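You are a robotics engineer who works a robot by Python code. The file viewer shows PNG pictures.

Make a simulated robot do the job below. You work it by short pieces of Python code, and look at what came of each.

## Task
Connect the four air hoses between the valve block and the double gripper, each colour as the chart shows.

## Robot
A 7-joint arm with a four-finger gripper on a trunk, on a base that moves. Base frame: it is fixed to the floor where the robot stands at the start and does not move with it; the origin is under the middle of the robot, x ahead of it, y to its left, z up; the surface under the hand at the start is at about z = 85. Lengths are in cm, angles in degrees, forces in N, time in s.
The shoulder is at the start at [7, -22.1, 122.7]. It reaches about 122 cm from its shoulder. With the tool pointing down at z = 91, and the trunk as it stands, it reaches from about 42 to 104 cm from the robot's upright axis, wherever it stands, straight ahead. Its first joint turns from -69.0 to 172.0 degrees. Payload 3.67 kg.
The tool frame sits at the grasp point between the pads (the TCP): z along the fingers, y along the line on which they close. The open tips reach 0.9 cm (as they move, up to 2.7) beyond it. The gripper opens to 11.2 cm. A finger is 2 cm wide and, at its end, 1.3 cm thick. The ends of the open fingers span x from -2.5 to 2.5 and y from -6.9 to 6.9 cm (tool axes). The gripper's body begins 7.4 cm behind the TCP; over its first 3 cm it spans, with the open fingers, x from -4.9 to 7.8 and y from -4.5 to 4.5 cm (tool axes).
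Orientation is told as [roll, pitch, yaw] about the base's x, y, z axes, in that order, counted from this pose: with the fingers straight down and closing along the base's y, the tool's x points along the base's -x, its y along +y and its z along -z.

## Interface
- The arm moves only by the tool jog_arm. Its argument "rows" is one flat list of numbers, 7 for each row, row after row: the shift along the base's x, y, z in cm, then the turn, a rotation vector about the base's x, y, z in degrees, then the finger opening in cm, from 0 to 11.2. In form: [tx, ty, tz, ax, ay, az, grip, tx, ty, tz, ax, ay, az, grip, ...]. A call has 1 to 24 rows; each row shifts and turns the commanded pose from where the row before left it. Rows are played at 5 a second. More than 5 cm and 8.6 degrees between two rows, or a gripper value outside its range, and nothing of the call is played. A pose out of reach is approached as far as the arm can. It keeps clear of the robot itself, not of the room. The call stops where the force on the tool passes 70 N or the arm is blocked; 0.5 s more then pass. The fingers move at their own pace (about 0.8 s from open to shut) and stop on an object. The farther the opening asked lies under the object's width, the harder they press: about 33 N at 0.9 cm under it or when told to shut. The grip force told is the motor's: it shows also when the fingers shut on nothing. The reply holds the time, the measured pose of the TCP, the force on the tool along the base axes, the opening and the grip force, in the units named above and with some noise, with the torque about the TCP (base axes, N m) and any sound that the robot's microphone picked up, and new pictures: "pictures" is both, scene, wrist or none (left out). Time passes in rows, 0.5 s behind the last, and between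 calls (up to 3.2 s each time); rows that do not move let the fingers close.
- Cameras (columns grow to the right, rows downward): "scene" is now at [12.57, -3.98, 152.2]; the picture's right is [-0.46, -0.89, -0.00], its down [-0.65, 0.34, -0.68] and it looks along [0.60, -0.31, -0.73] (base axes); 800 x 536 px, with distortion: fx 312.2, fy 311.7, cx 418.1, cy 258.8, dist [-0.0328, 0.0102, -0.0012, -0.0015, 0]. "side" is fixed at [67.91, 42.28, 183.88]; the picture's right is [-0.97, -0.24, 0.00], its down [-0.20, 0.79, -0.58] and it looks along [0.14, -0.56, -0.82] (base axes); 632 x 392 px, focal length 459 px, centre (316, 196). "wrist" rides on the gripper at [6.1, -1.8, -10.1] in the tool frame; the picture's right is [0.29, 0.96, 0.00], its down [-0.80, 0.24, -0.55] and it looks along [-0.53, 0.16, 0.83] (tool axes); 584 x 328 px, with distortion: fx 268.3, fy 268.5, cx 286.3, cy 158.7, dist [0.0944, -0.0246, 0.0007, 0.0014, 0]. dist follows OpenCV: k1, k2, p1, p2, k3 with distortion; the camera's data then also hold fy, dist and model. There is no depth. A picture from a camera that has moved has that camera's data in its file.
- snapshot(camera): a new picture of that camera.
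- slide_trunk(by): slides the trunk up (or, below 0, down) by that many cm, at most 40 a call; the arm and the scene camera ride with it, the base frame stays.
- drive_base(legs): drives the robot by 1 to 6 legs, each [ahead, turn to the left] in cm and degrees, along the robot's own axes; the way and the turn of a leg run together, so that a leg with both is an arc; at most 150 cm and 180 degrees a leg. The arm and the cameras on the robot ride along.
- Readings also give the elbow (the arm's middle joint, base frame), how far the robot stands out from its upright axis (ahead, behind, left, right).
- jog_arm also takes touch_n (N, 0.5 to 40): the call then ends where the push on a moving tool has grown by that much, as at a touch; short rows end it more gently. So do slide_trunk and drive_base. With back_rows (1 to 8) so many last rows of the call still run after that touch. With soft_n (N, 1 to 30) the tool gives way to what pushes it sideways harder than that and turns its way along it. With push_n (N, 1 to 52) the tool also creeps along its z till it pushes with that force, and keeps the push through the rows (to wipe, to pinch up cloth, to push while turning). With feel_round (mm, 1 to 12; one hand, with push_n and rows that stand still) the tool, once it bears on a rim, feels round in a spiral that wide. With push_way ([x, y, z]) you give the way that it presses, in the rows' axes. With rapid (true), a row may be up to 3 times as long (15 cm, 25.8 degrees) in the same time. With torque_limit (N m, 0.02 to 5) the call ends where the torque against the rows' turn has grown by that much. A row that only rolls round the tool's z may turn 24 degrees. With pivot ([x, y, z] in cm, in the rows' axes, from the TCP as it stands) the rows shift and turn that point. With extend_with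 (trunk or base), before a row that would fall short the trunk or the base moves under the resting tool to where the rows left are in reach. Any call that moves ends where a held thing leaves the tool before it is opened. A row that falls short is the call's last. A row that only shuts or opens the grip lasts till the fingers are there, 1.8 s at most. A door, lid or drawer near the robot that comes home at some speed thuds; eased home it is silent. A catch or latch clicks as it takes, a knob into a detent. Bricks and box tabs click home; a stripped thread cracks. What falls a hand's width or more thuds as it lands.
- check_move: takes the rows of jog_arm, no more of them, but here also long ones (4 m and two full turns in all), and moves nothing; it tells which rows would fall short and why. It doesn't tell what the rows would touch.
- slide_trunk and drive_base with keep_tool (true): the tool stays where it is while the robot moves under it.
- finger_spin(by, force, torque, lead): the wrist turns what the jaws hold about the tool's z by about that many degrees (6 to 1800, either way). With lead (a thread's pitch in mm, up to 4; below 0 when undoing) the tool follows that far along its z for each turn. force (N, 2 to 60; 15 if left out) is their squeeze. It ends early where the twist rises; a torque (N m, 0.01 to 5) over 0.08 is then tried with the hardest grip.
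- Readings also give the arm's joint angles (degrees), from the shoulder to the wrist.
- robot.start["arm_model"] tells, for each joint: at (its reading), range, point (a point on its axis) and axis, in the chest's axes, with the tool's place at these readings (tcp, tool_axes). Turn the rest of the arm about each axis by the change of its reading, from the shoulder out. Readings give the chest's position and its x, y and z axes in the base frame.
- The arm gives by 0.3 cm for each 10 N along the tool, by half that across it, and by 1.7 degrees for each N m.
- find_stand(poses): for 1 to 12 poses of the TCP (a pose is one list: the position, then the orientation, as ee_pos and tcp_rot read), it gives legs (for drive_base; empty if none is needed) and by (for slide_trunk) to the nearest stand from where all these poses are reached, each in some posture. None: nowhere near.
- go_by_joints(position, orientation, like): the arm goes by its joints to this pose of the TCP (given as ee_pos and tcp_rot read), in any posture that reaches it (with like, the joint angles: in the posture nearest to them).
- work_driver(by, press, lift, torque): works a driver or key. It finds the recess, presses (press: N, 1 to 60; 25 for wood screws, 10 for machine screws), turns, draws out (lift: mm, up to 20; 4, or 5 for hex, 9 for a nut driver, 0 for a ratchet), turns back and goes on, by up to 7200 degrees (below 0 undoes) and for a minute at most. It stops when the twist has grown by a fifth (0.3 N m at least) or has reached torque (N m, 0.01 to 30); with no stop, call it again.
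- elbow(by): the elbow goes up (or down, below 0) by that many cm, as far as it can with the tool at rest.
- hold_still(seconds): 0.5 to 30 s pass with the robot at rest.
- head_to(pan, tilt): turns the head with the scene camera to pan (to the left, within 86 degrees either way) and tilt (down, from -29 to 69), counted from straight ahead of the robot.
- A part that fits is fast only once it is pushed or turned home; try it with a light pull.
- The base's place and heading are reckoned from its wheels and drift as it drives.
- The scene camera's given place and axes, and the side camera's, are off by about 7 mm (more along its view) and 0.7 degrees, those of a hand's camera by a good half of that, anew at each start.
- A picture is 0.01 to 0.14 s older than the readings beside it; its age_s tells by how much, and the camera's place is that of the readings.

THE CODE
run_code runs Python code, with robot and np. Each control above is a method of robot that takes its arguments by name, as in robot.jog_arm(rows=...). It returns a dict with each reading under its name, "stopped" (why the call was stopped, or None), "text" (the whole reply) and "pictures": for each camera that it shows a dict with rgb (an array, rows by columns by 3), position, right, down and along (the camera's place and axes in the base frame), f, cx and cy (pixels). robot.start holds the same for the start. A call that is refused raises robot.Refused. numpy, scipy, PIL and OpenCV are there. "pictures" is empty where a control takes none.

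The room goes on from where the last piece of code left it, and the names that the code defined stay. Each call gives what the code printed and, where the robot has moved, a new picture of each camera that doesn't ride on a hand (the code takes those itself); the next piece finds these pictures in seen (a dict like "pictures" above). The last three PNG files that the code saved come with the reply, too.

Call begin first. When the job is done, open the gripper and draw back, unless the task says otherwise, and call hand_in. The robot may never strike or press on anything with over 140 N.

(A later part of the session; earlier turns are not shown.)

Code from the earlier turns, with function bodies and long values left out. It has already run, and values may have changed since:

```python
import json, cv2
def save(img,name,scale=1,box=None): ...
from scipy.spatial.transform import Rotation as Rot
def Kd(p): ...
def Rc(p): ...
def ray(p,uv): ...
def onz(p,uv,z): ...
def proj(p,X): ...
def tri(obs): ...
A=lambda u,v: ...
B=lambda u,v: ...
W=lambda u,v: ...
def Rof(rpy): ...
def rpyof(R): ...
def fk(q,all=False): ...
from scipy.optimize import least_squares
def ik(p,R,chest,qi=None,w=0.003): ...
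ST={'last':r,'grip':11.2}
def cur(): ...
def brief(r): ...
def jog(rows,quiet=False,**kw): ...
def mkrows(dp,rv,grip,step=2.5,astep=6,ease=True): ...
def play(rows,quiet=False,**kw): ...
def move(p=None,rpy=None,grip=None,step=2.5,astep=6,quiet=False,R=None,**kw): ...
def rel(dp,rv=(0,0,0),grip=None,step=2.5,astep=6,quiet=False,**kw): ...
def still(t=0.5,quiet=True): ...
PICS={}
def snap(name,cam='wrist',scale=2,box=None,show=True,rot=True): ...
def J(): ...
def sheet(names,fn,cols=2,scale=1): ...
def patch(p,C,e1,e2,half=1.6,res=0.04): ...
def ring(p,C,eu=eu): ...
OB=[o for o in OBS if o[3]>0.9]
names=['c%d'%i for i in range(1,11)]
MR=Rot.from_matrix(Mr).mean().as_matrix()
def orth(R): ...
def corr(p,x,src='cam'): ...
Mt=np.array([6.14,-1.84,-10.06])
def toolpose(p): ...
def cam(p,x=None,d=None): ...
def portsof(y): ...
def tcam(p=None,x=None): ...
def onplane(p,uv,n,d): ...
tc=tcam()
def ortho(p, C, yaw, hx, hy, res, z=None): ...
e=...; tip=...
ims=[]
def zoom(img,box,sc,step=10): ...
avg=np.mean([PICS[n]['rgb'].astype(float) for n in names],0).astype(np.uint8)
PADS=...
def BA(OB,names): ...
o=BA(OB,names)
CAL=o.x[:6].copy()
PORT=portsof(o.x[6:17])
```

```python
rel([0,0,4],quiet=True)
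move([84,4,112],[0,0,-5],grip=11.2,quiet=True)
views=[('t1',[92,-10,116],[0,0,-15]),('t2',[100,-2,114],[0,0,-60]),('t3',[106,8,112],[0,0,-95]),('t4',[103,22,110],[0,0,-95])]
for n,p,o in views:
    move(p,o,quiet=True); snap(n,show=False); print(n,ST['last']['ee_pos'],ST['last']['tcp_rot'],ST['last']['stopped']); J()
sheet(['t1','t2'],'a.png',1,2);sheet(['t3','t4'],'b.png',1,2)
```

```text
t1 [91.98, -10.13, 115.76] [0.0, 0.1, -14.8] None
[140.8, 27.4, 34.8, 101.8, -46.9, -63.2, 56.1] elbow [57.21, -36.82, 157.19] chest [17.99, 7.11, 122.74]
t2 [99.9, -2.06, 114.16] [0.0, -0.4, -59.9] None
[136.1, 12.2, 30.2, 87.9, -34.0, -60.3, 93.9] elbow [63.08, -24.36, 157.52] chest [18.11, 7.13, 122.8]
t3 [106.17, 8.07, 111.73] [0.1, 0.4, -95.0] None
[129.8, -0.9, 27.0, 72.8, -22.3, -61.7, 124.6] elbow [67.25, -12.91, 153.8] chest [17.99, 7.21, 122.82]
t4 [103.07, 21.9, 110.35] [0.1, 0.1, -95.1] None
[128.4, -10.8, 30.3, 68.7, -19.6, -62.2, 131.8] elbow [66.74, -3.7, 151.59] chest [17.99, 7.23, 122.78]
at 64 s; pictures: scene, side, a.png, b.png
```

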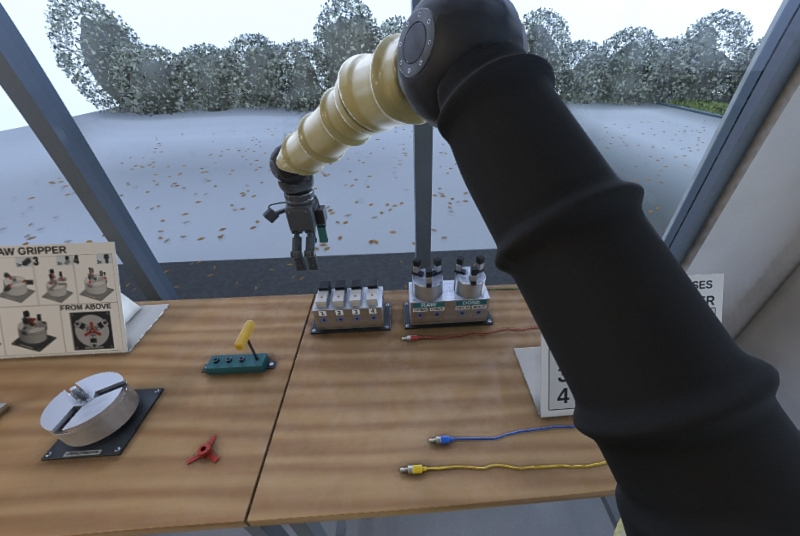

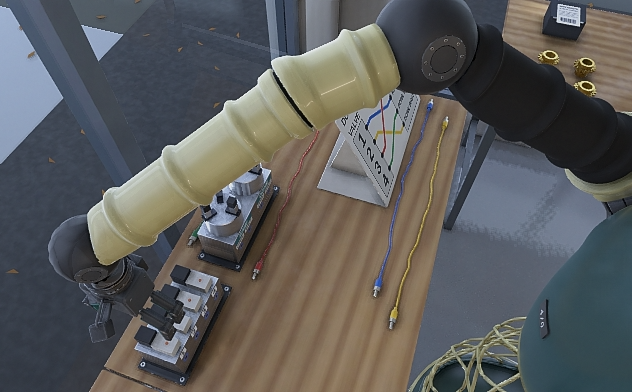

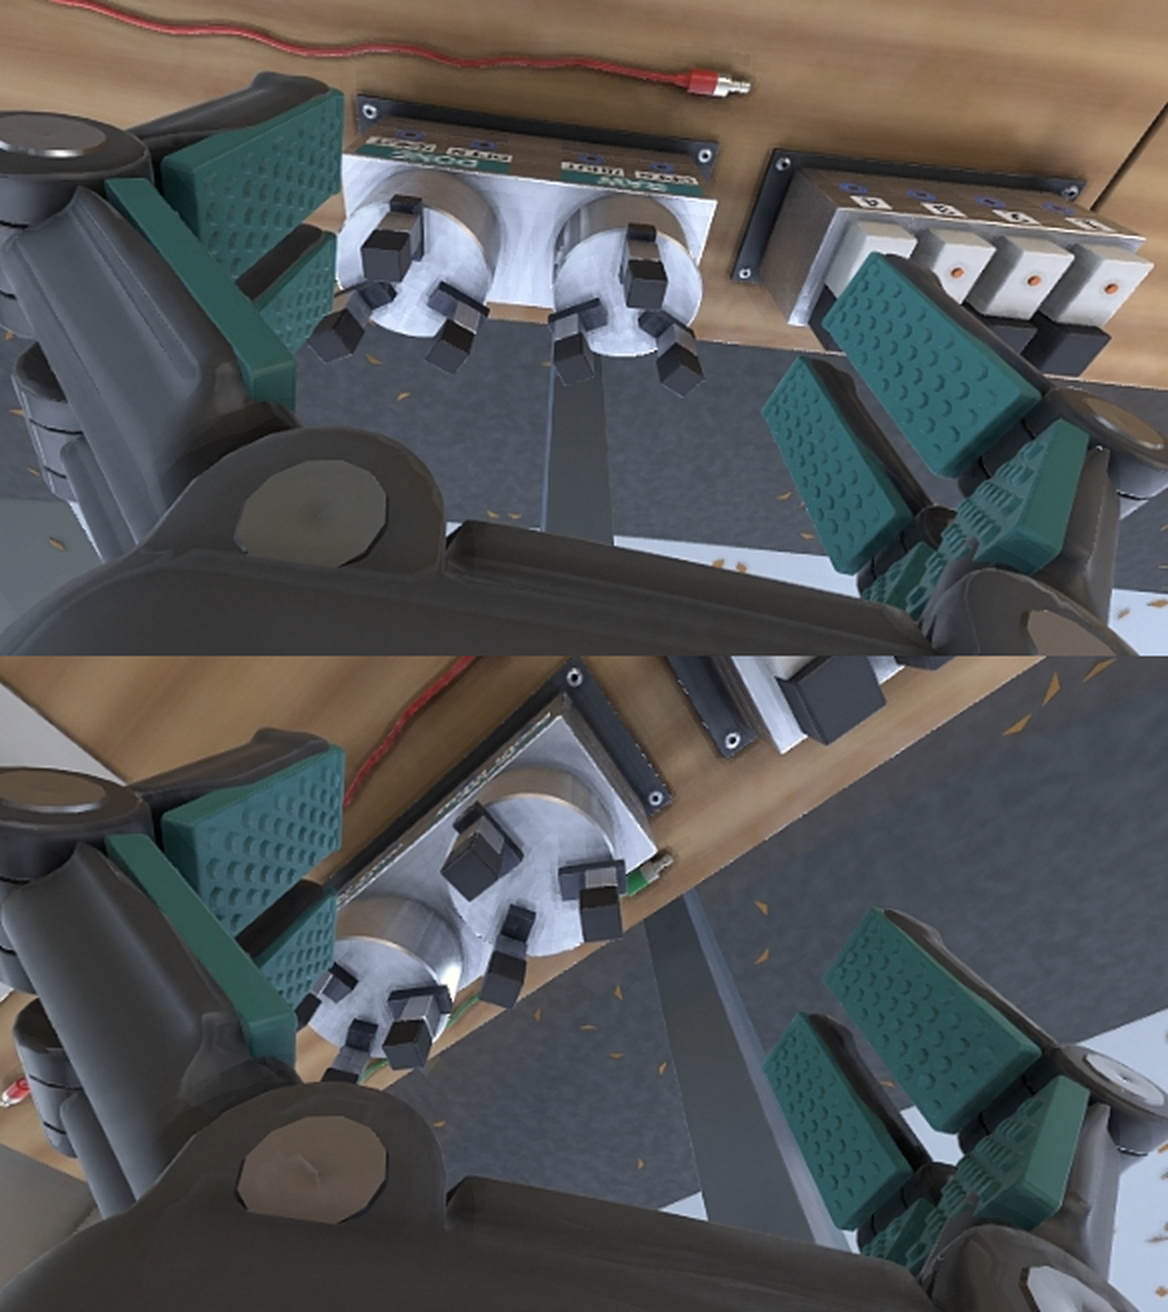

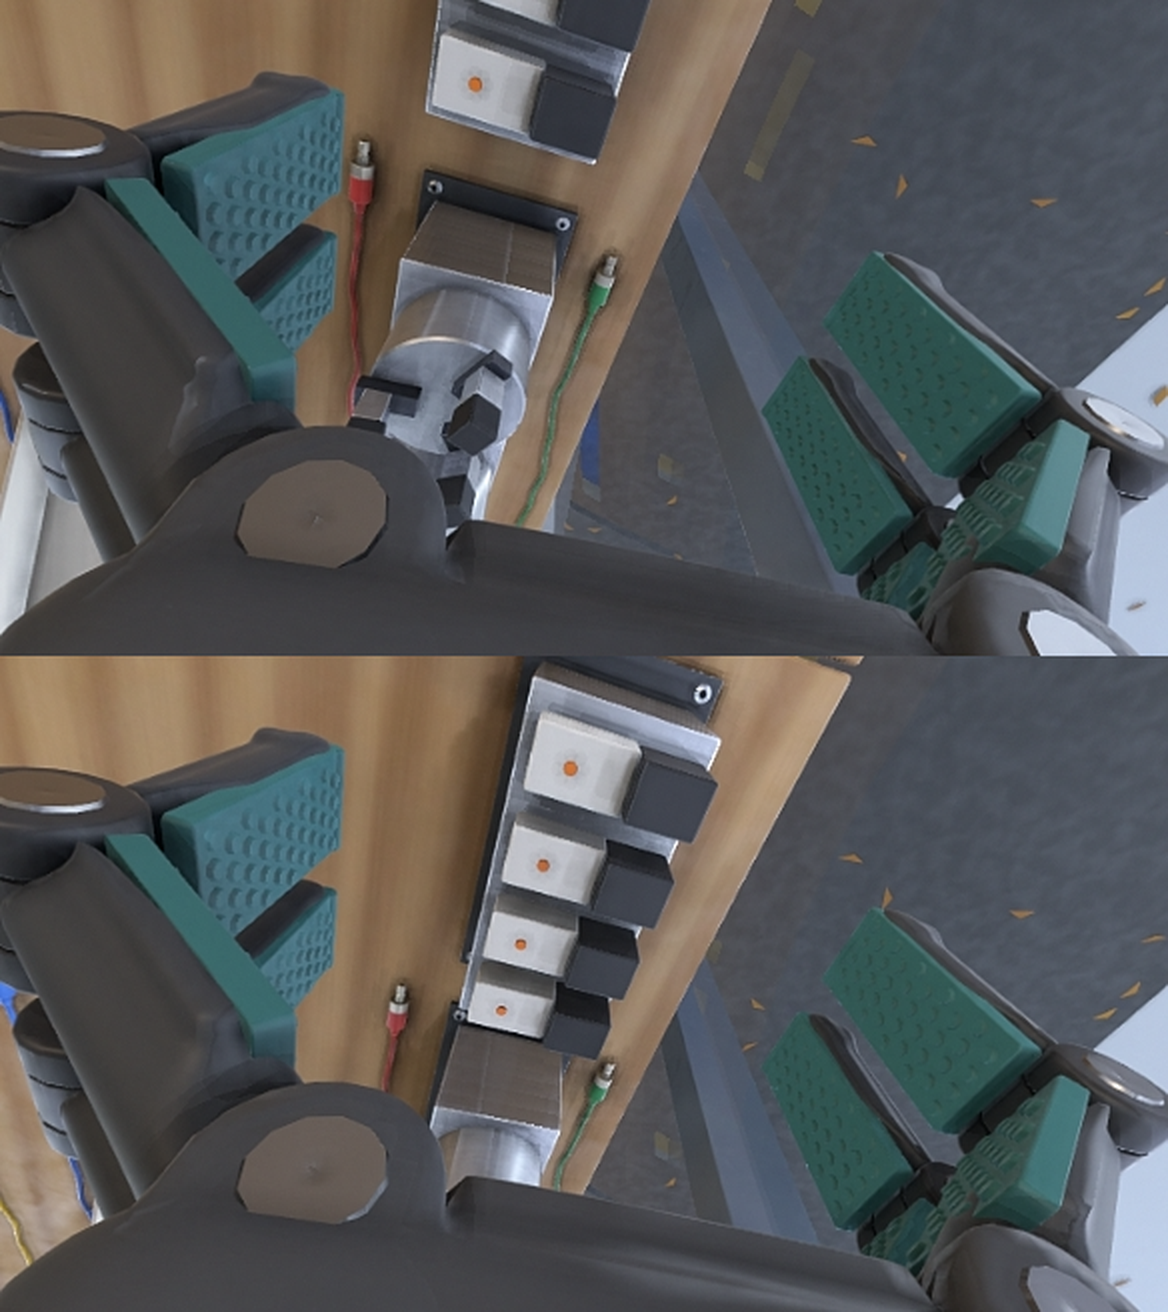

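```python
C=lambda n:cam(PICS[n])
an=np.radians(-5.18); NX=np.array([np.cos(an),np.sin(an),0]); NY=np.array([-np.sin(an),np.cos(an),0]); OR=(PORT['V4']+PORT['RO'])/2; OR[2]=0
loc=lambda X:np.array([(X-OR)@NX,(X-OR)@NY,X[2]])
def T(name,*obs):
    X,e=tri([(C(n),W(u,v)) for n,u,v in obs]);print(name,X,'loc',loc(X),e);return X
print({k:loc(v) for k,v in PORT.items()})
T('RAW front jaw top',('t1',646,292),('t2',465,870-656))
T('RAW back-left jaw top',('t1',683,380),('t2',602,922-656),('t3',468,432))
T('G top corner',('t1',717,201),('t2',561,712-656),('t3',401,260))
T('G top back corner',('t2',655,851-656),('t3',553,294))
T('V4 dot',('t3',475,85),('t4',501,1010-656),('c1',397,397))
T('V1 dot',('t1',1111,288),('t4',571,768-656),('c1',630,448))
T('V1 white front corner',('t1',1152,263),('t4',541,712-656))
T('green tip',('t2',670,858-656),('t3',613,257),('t4',609,1064-656))
T('green back',('t3',595,305),('t4',597,1102-656))
for uv in [(768,0),(680,205),(545,520)]: X=onz(C('t3'),W(*uv),85.05);print('edge',X,loc(X))
T('pillar',('t2',685,893-656),('t3',694,175))
p=seen['scene'];q=seen['side']
save(np.hstack([zoom(p['rgb'],(250,150,350,280),6),zoom(q['rgb'],(70,230,190,360),6)]),'a.png')
```

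```text
{'V1': array([ 0.02, 20.38, 89.5 ]), 'V2': array([ 0.02, 15.78, 89.5 ]), 'V3': array([ 0.02, 11.18, 89.5 ]), 'V4': array([ 0.01,  6.59, 89.5 ]), 'RO': array([-0.01, -6.59, 89.54]), 'RS': array([ -0.01, -11.37,  89.54]), 'DO': array([ -0.01, -18.55,  89.54]), 'DS': array([ -0.01, -23.33,  89.54])}
RAW front jaw top [ 98.33  -7.01 104.42] loc [  1.12  -9.06 104.42] [0.08 0.08]
RAW back-left jaw top [103.61  -4.53 104.26] loc [  6.15  -6.11 104.26] [0.1  0.11 0.21]
G top corner [97.82 -1.74 94.47] loc [ 0.14 -3.86 94.47] [0.04 0.11 0.07]
G top back corner [106.76  -2.7   93.82] loc [ 9.13 -4.   93.82] [0.08 0.08]
V4 dot [101.13   8.48  95.82] loc [ 2.51  6.62 95.82] [0.07 0.11 0.07]
V1 dot [102.41  22.22  95.78] loc [ 2.54 20.42 95.78] [0.04 0.1  0.08]
V1 white front corner [100.82  24.03  95.27] loc [ 0.8  22.08 95.27] [0.11 0.11]
green tip [111.1   -3.52  85.58] loc [13.52 -4.43 85.58] [0.13 0.08 0.18]
green back [110.65  -7.29  86.55] loc [13.42 -8.22 86.55] [0.03 0.03]
edge [115.89  13.89  85.05] [16.72 13.34 85.05]
edge [114.92   1.25  85.05] [16.89  0.66 85.05]
edge [111.71 -35.84  85.05] [ 17.05 -36.57  85.05]
pillar [122.91  -5.29  64.41] loc [25.44 -5.13 64.41] [3.14 3.14]
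at 64 s; pictures: a.png
```

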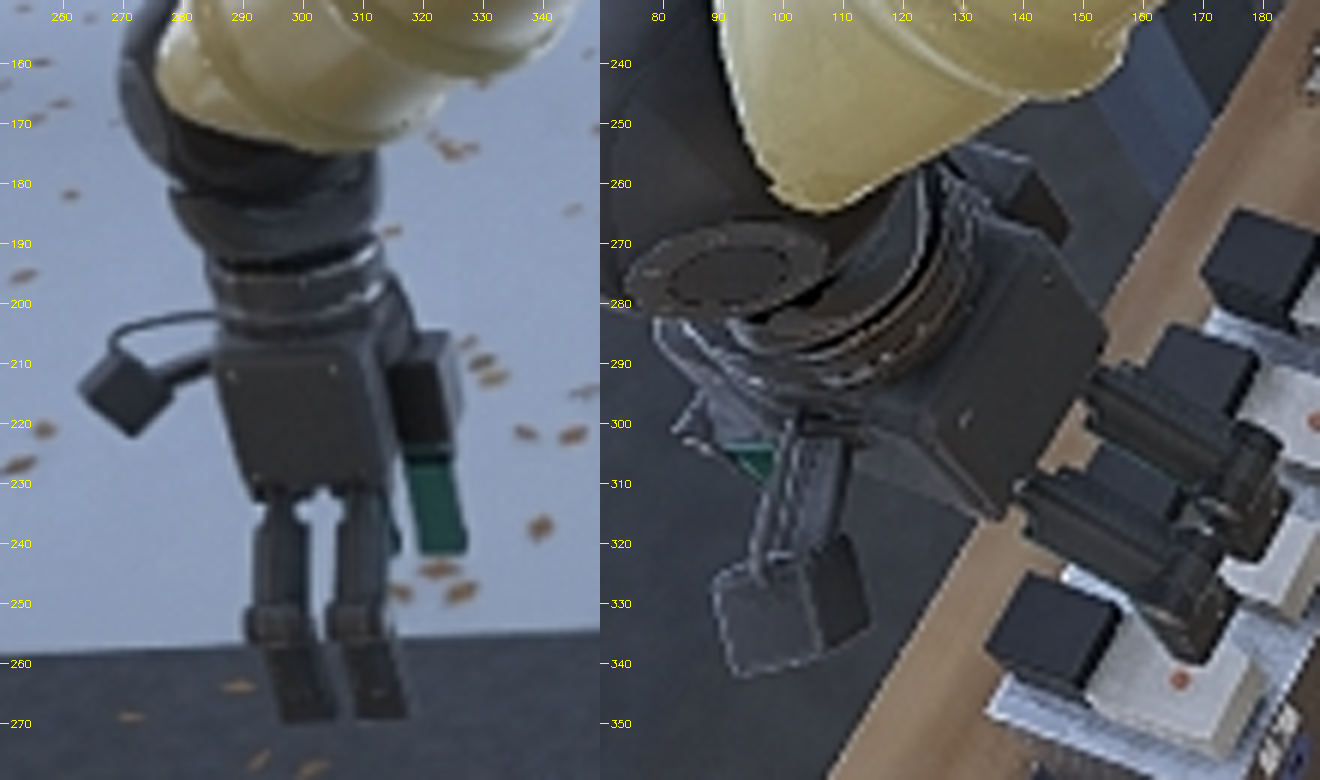

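```python
move([90,12,122],[0,0,-20],grip=1.4,quiet=True); J()
move([72,8,132],[0,0,60],quiet=True); J()
move([70,8,134],[0,0,90],quiet=True); J()
r=robot.head_to(pan=0,tilt=15); ST['last']=r
snap('h1','scene',show=False)
move([70,8,134],[0,0,170],quiet=True); J(); brief(ST['last'])
snap('h2','scene',show=False)
ims=[]
for n in ['h1','h2']:
    p=PICS[n];u,v=proj(p,p['tcp']+[0,0,8])[0].astype(int);ims.append(zoom(p['rgb'],(u-90,v-120,u+90,v+110),4,20))
save(np.hstack(ims),'a.png')
```

```text
[139.7, 10.6, 46.6, 94.3, -38.7, -66.5, 72.2] elbow [60.39, -21.8, 160.51] chest [17.98, 7.18, 122.8]
[143.3, 28.0, 67.7, 113.7, -45.0, -80.4, 12.3] elbow [54.66, -36.29, 160.04] chest [17.95, 7.19, 122.77]
[139.3, 29.9, 75.4, 114.1, -46.8, -85.4, -13.7] elbow [56.12, -38.19, 157.76] chest [18.04, 7.11, 122.82]
[126.2, 31.7, 90.6, 114.5, -53.9, -94.5, -85.7] elbow [62.28, -39.21, 150.05] chest [18.06, 7.11, 122.8]
t 77.0 pos [69.89, 8.0, 134.02] rot [-0.2, 0.1, 170.3] F [0.6, -0.2, -0.1] T [-0.01, -0.04, 0.02] w 1.43 gf 0.0 stop None
   >> joints allow a turn about the tool's z of: [290.0, -90.0]
at 78 s; pictures: scene, side, a.png
```

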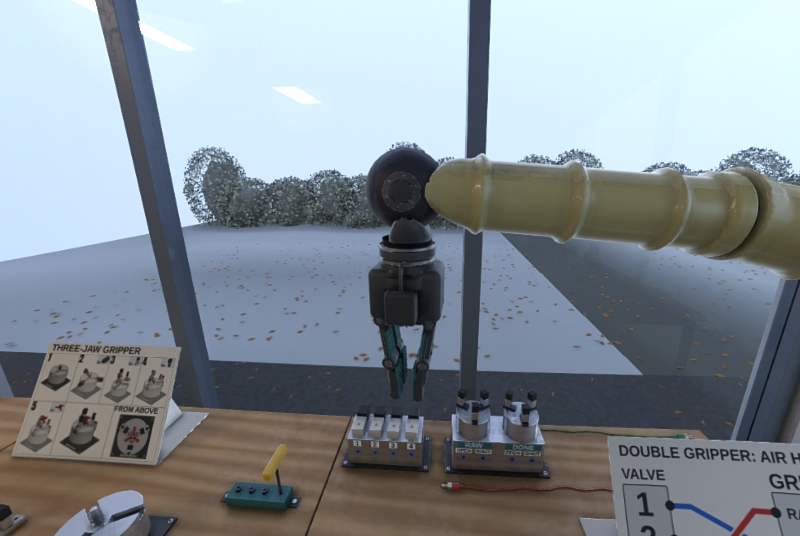

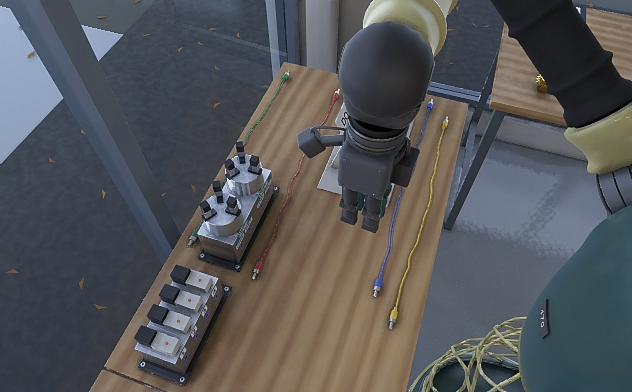

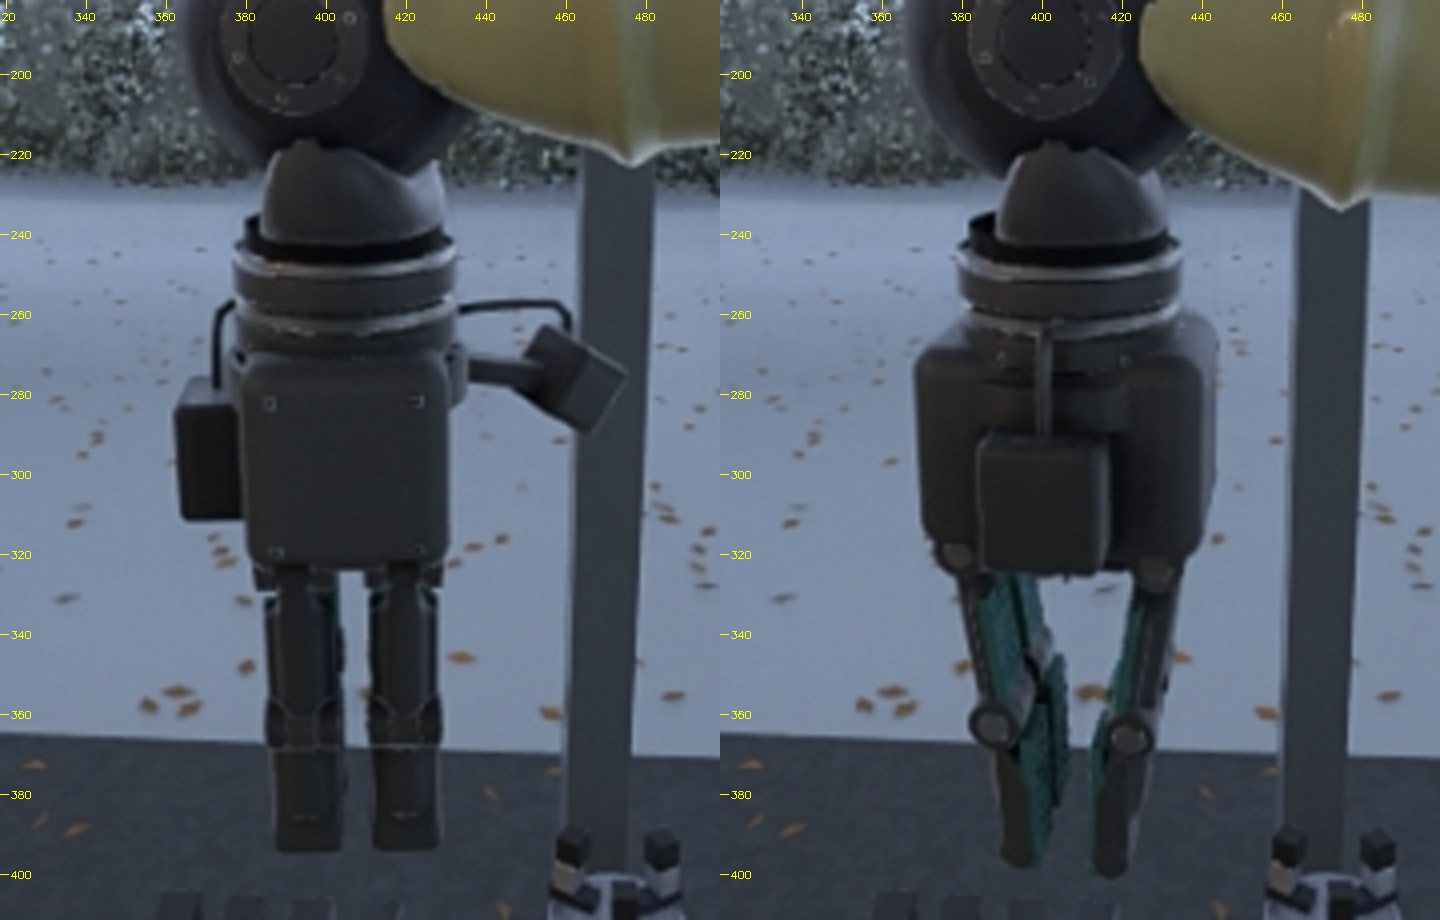

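```python
glob=lambda x,y,z:OR+NX*x+NY*y+np.array([0,0,z])
def dirv(yaw): return np.array([np.cos(np.radians(yaw)),np.sin(np.radians(yaw)),0])
def Rplug(yaw,roll=0,pitch=0):
    # roll>0 leans the hand's body to the right of the plug's direction
    return Rof([roll,pitch,yaw])
PROF=[(0,.2),(.15,.32),(1.5,.32),(1.5,.72),(2.42,.72),(4.27,.72),(4.27,.4),(5.2,.34)]
def drawplug(im,tf,tip,d,col=(255,255,0)):
    d=np.array(d,float);a=np.cross(d,[0,0,1.]);a/=np.linalg.norm(a);b=np.cross(d,a);th=np.linspace(0,2*np.pi,25)
    for s_,r_ in PROF[1:]:
        X=tip-d*s_+r_*(np.cos(th)[:,None]*a+np.sin(th)[:,None]*b)
        cv2.polylines(im,[(tf(X)*16).astype(np.int32)],False,col,1,cv2.LINE_AA,4)
    cv2.circle(im,tuple(int(v) for v in tf(tip[None])[0]),2,col,-1)
def over(p,tip,d,half=45,sc=6,extra=(),ctr=None):
    u,v=proj(p,(tip-np.array(d)*2.3) if ctr is None else ctr)[0].astype(int);H,Wd=p['rgb'].shape[:2]
    x0=int(np.clip(u-half,0,Wd-2*half));y0=int(np.clip(v-half,0,H-2*half))
    im=zoom(p['rgb'],(x0,y0,x0+2*half,y0+2*half),sc);im2=im.copy()
    tf=lambda X:(proj(p,X)-[x0,y0]+.5)*sc-.5
    drawplug(im2,tf,np.array(tip),d)
    for X in extra: cv2.drawMarker(im2,tuple(int(v) for v in tf(X)[0]),(255,0,255),0,12)
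    return np.hstack([im,im2])
tip,e=tri([(C('c2'),W(734,235)),(C('c3'),W(667,248)),(C('c5'),(1047-584,103)),(C('c6'),(294,447-328)),(C('c4'),(405,173))]);print(tip,e)
move([76,6,122],[0,0,85],quiet=True);J()
r=robot.head_to(pan=-5,tilt=42); ST['last']=r
move([88,-2,108],[0,0,85],grip=3.2,quiet=True);J()
move([90,-3,98],[-6,0,85]);J()
snap('r1')
save(np.vstack([over(C('r1'),tip,dirv(85)),over(C('c6'),tip,dirv(85))]),'a.png')
```

```text
[93.05  1.5  85.85] [0.04 0.08 0.04 0.14 0.03]
[130.6, 31.5, 69.5, 116.1, -57.6, -78.4, -9.8] elbow [60.82, -39.26, 151.72] chest [18.07, 7.19, 122.69]
[119.5, 34.5, 60.9, 108.1, -69.9, -72.9, -20.6] elbow [64.83, -41.8, 143.03] chest [18.05, 7.22, 122.64]
t 86.2 pos [90.08, -3.09, 97.94] rot [-6.0, 0.1, 85.1] F [-0.2, 0.1, -0.6] T [-0.01, -0.02, 0.0] w 3.17 gf 0.0 stop None
   >> joints allow a turn about the tool's z of: [190.0, -150.0]
[114.3, 34.1, 55.6, 109.4, -82.8, -63.5, -16.2] elbow [66.72, -41.77, 139.42] chest [18.09, 7.21, 122.69]
at 87 s; pictures: scene, side, r1.png, a.png
```

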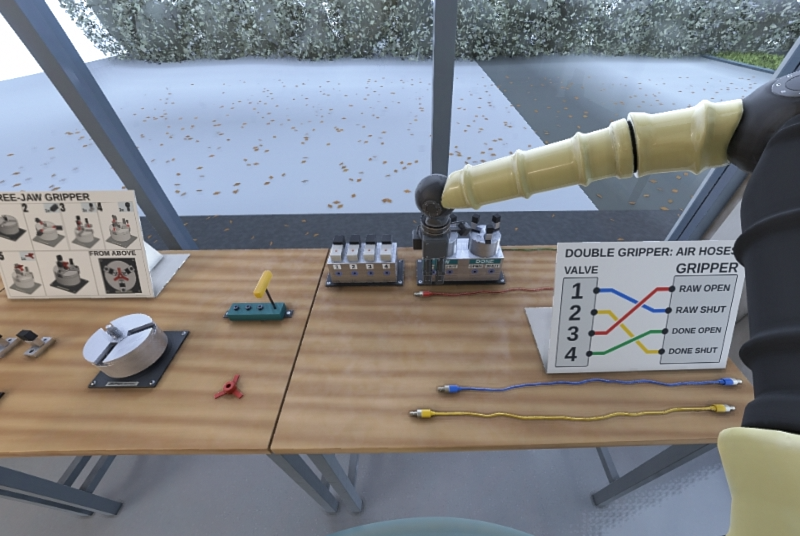

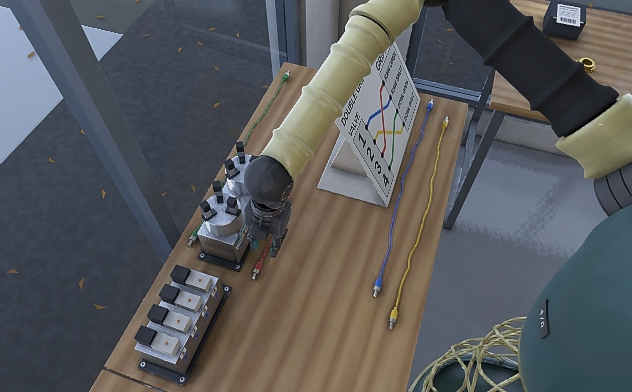

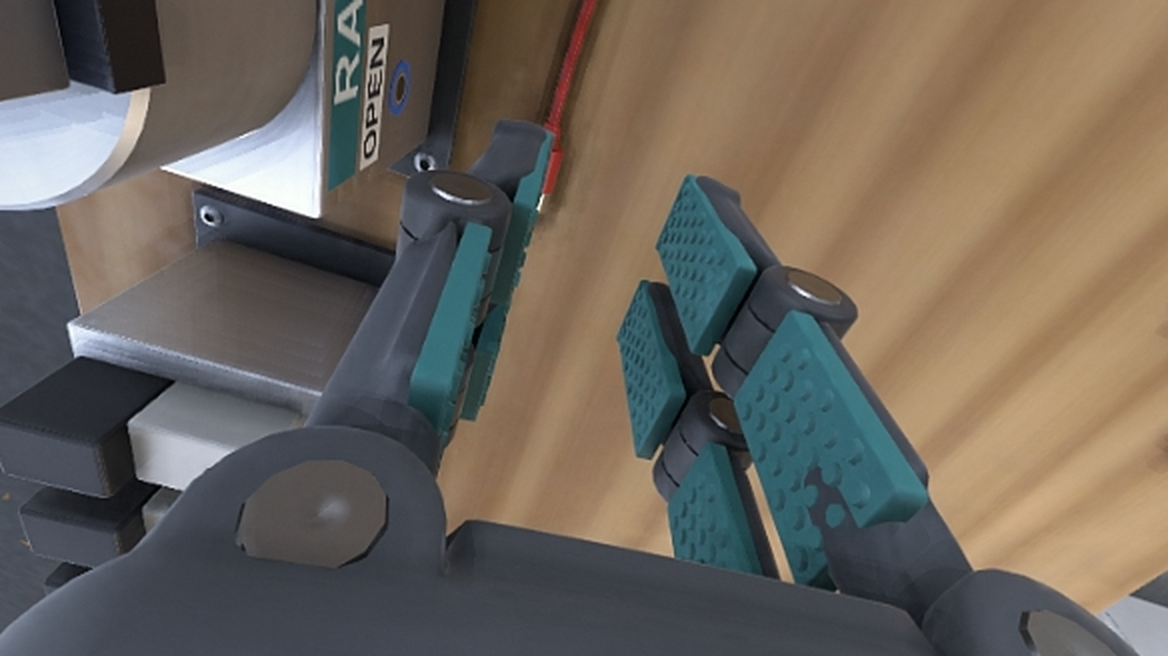

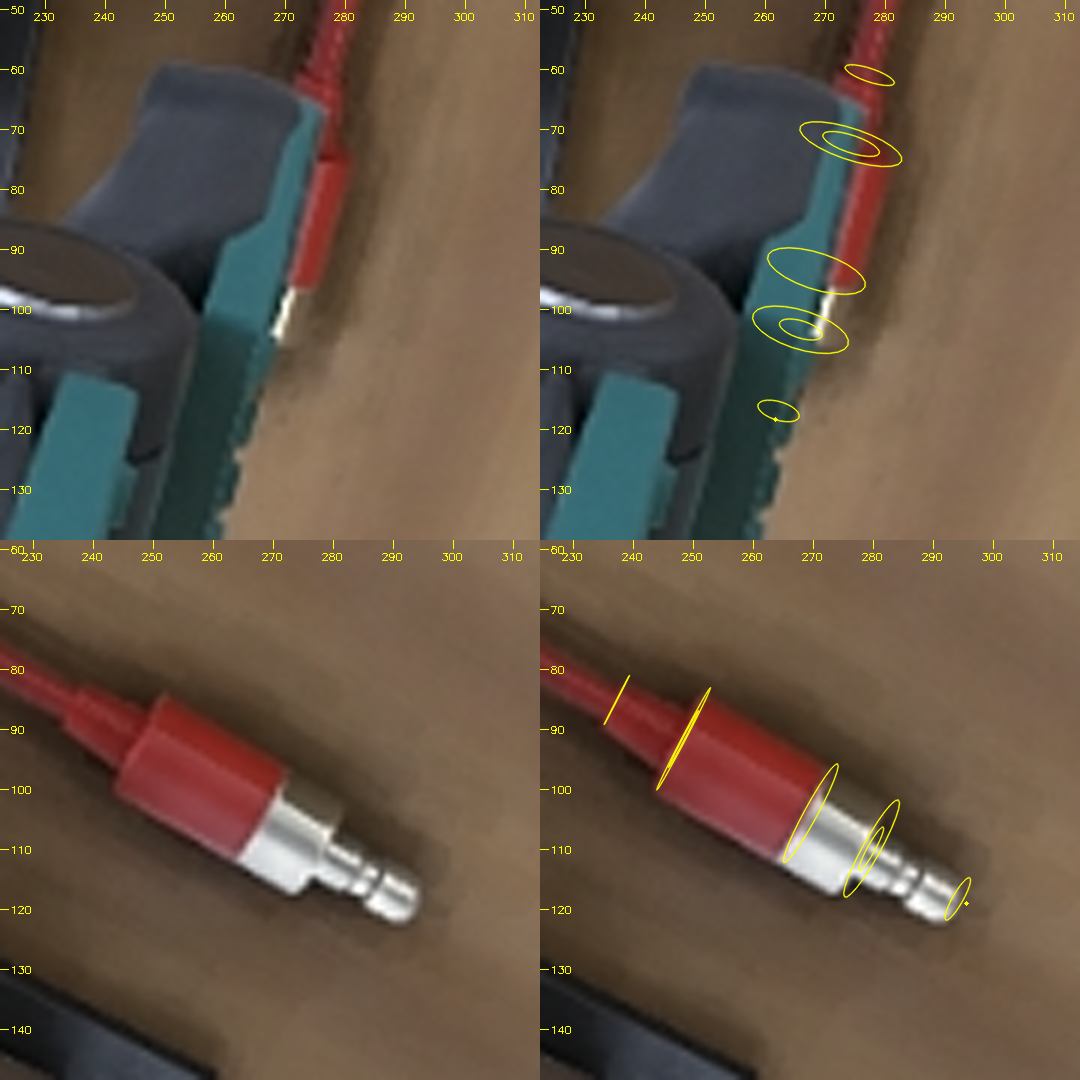

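```python
CH0=np.array([81,-27.1,111.5]);CH1=CH0-NY*42
def segd(a,b,c,d):
    t=np.linspace(0,1,60)[:,None];A_=a+(b-a)*t;B_=c+(d-c)*t
    return np.min(np.linalg.norm(A_[:,None]-B_[None],axis=2))
def clear():
    r=ST['last'];p,R=cur();wr=p-R[:,2]*22.15;el=np.array(r['elbow'])
    print('elbow',el,'q',r['joint angles'],'forearm axis to chart top %.1f, hand axis %.1f'%(segd(el,wr,CH0,CH1),segd(wr,p,CH0,CH1)))
def elbow(by):
    r=robot.elbow(by=by);ST['last']=r;brief(r);clear()
clear();elbow(12)
def grasp_pose(tip,yaw,roll=0,xt=-4.8,zt=2.1):
    R=Rplug(yaw,roll);return tip-R@np.array([xt,0,zt]),R
tipR=np.array([93.05,1.5,85.77])
g,R=grasp_pose(tipR,85,-5);print(g)
move(g+[-.3,0,4],R=R,step=1.5);clear()
snap('r2')
save(over(C('r2'),tipR,dirv(85)),'a.png')
```

```text
elbow [ 66.57 -41.85 139.33] q [114.4, 34.1, 55.6, 109.5, -82.8, -63.5, -16.2] forearm axis to chart top 18.5, hand axis 25.3
t 88.0 pos [89.91, -3.11, 97.87] rot [-6.3, 0.0, 85.2] F [-0.7, 0.6, -0.5] T [-0.01, 0.01, 0.0] w 3.17 gf 0.0 stop None
elbow [ 65.56 -33.1  150.27] q [127.8, 22.7, 36.2, 109.5, -68.5, -46.3, -21.5] forearm axis to chart top 23.1, hand axis 25.2
[92.45 -3.27 87.86]
t 89.4 pos [92.28, -3.26, 91.93] rot [-4.8, -0.1, 85.2] F [-0.8, 0.3, -0.7] T [0.0, 0.02, -0.01] w 3.17 gf 0.1 stop None
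   >> joints allow a turn about the tool's z of: [260.0, -150.0]
elbow [ 68.5  -31.64 146.01] q [121.6, 21.0, 35.1, 104.7, -69.5, -44.0, -22.9] forearm axis to chart top 19.7, hand axis 25.8
at 90 s; pictures: scene, side, r2.png, a.png
```

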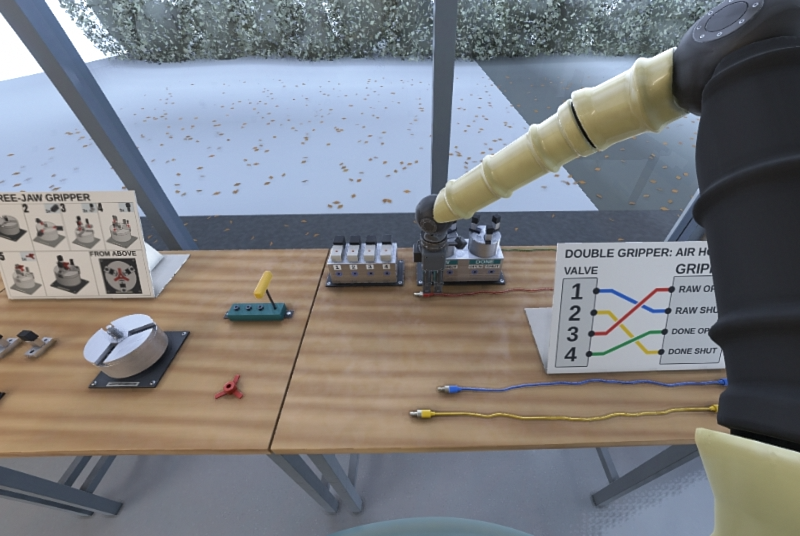

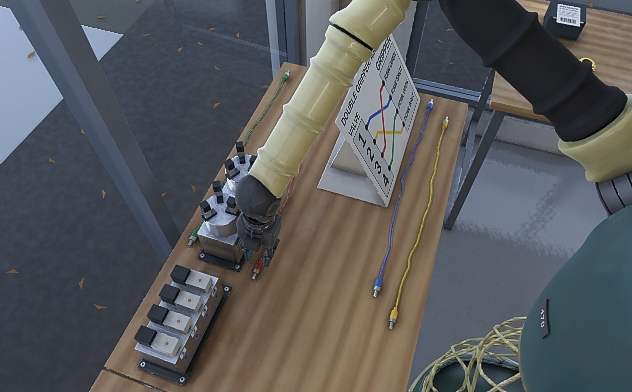

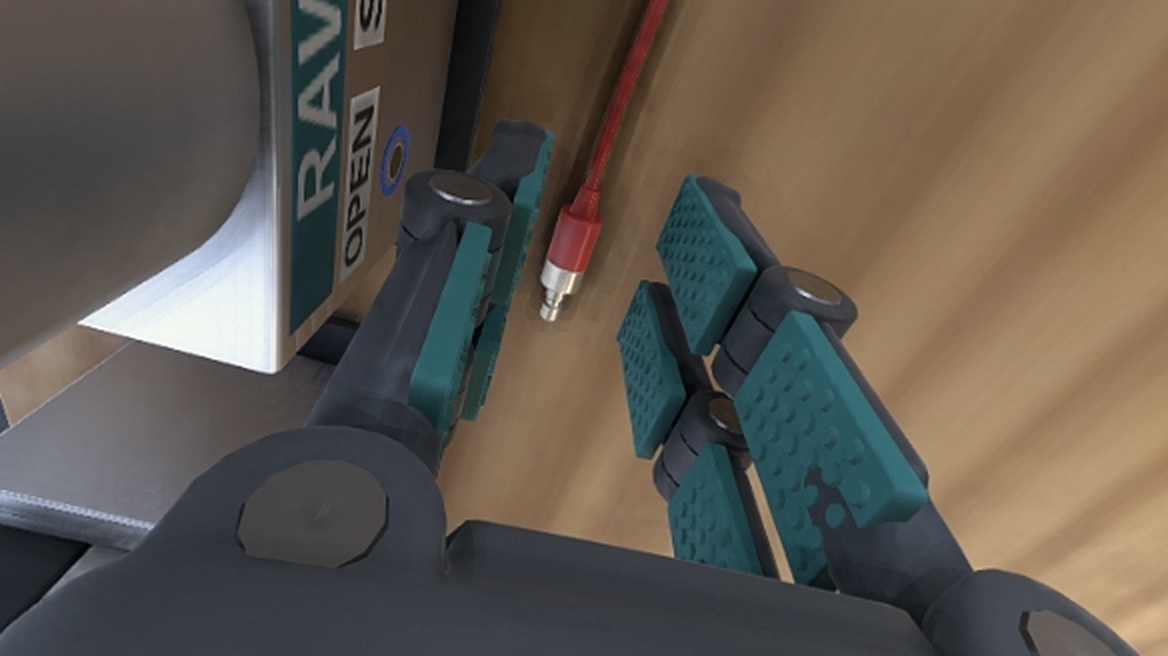

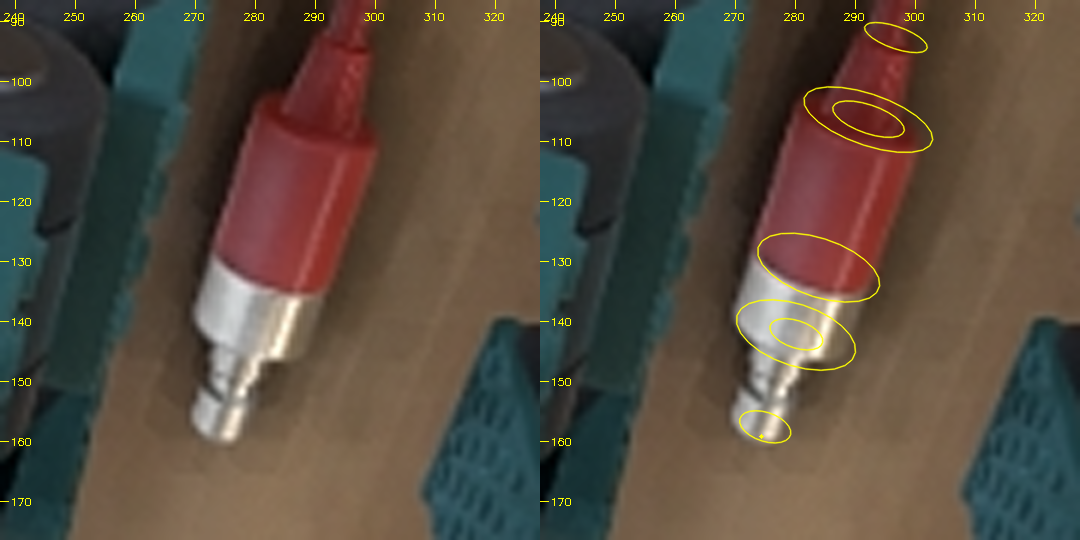

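```python
g,R=grasp_pose(tipR+[0.05,-0.05,0],85,-5,zt=2.15)
move(g,R=R,step=0.5,grip=2.8,touch_n=4)
jog([0,0,0,0,0,0,1.8],quiet=True)
jog([0,0,0,0,0,0,0.3]); jog([[0,0,0,0,0,0,0.3]]*3)
p=snap('r3')
print(toolpose(p))
save(over(tcam(p),np.array([-4.8,0,2.15]),[-1,0,0]),'a.png')
```

```text
t 92.5 pos [92.51, -3.31, 87.86] rot [-5.0, 0.0, 84.7] F [0.8, -0.5, 0.5] T [-0.02, 0.03, 0.02] w 2.77 gf 0.1 stop stopped in row 9: the force on the tool changed by as much as was asked; the commanded pose now lies on the row's line, as far along as the tool got
   >> joints allow a turn about the tool's z of: [270.0, -150.0]
   >> stopped in row 9: the force on the tool changed by as much as was asked; the commanded pose now lies on the row's line, as far along as the tool got
t 93.8 pos [92.66, -3.28, 87.83] rot [-5.0, -0.1, 84.7] F [-0.5, 0.3, 0.7] T [0.03, -0.01, -0.03] w 1.41 gf 32.9 stop None
   >> mean force: [-0.25, -0.43, 0.05]
   >> joints allow a turn about the tool's z of: [270.0, -150.0]
t 94.5 pos [92.66, -3.28, 87.83] rot [-5.0, -0.1, 84.7] F [0.4, -0.9, -0.6] T [0.0, 0.02, 0.01] w 1.41 gf 32.7 stop None
   >> mean force: [-0.07, -0.07, -0.17]
   >> joints allow a turn about the tool's z of: [270.0, -150.0]
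(array([92.57, -3.33, 87.87]), array([[-0.09, -0.99,  0.09],
       [-1.  ,  0.09, -0.01],
       [-0.  , -0.09, -1.  ]]))
at 95 s; pictures: scene, side, r3.png, a.png
```

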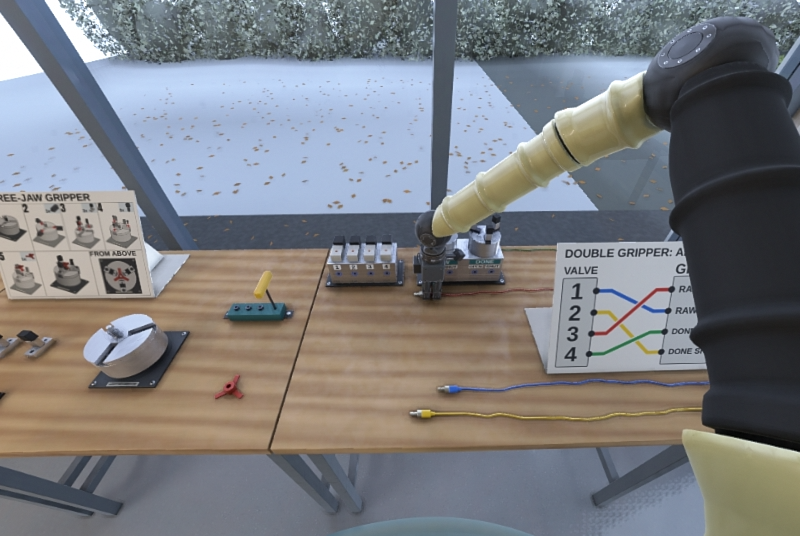

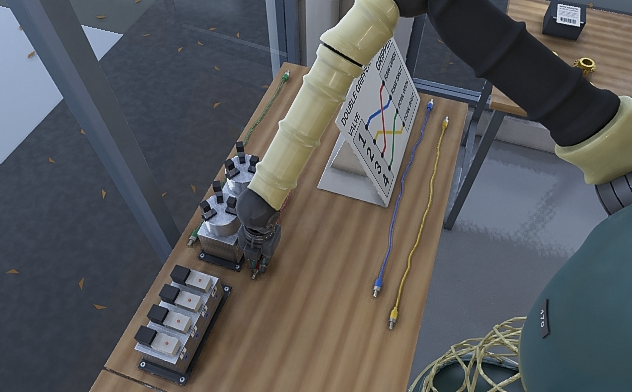

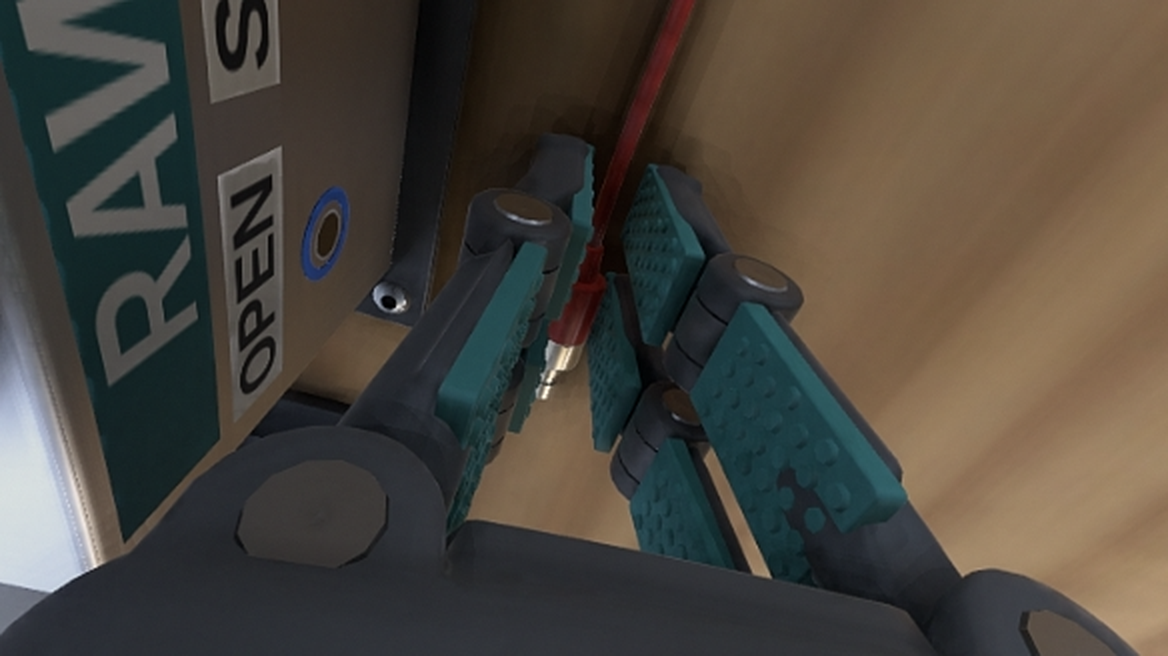

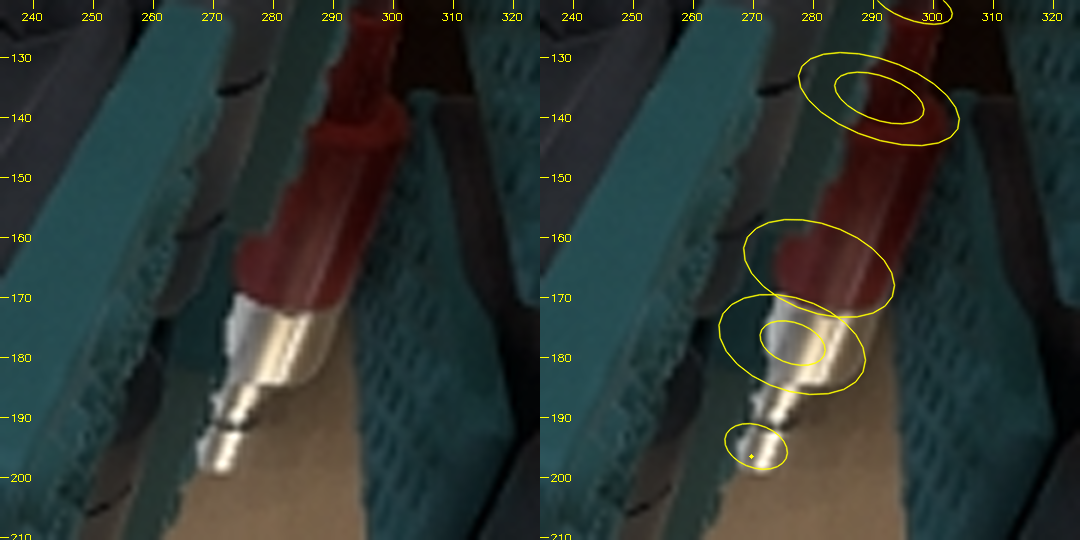

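```python
rel([-0.5,0,3],step=0.6,quiet=True)
move(glob(-8,6,100),[0,0,85],step=1.5)
p=snap('r4',show=False)
move(glob(-10,20,112),[0,0,85],step=1.5);clear()
p2=snap('r5',show=False)
save(np.vstack([over(tcam(q),np.array([-4.8,0,2.15]),[-1,0,0]) for q in (p,p2)]),'a.png')
```

```text
t 99.4 pos [90.61, 8.63, 100.07] rot [0.1, 0.2, 85.2] F [0.3, -0.3, 0.9] T [-0.01, 0.03, 0.0] w 1.41 gf 32.9 stop None
   >> joints allow a turn about the tool's z of: [190.0, -160.0]
t 103.1 pos [89.8, 23.14, 111.79] rot [0.0, -0.1, 85.1] F [-0.1, 0.4, -0.2] T [0.01, 0.04, 0.01] w 1.41 gf 32.5 stop None
   >> joints allow a turn about the tool's z of: [140.0, -160.0]
elbow [ 67.61 -15.57 152.55] q [127.0, 3.9, 54.4, 90.1, -48.2, -64.2, -20.9] forearm axis to chart top 42.8, hand axis 51.0
at 104 s; pictures: scene, side, a.png
```

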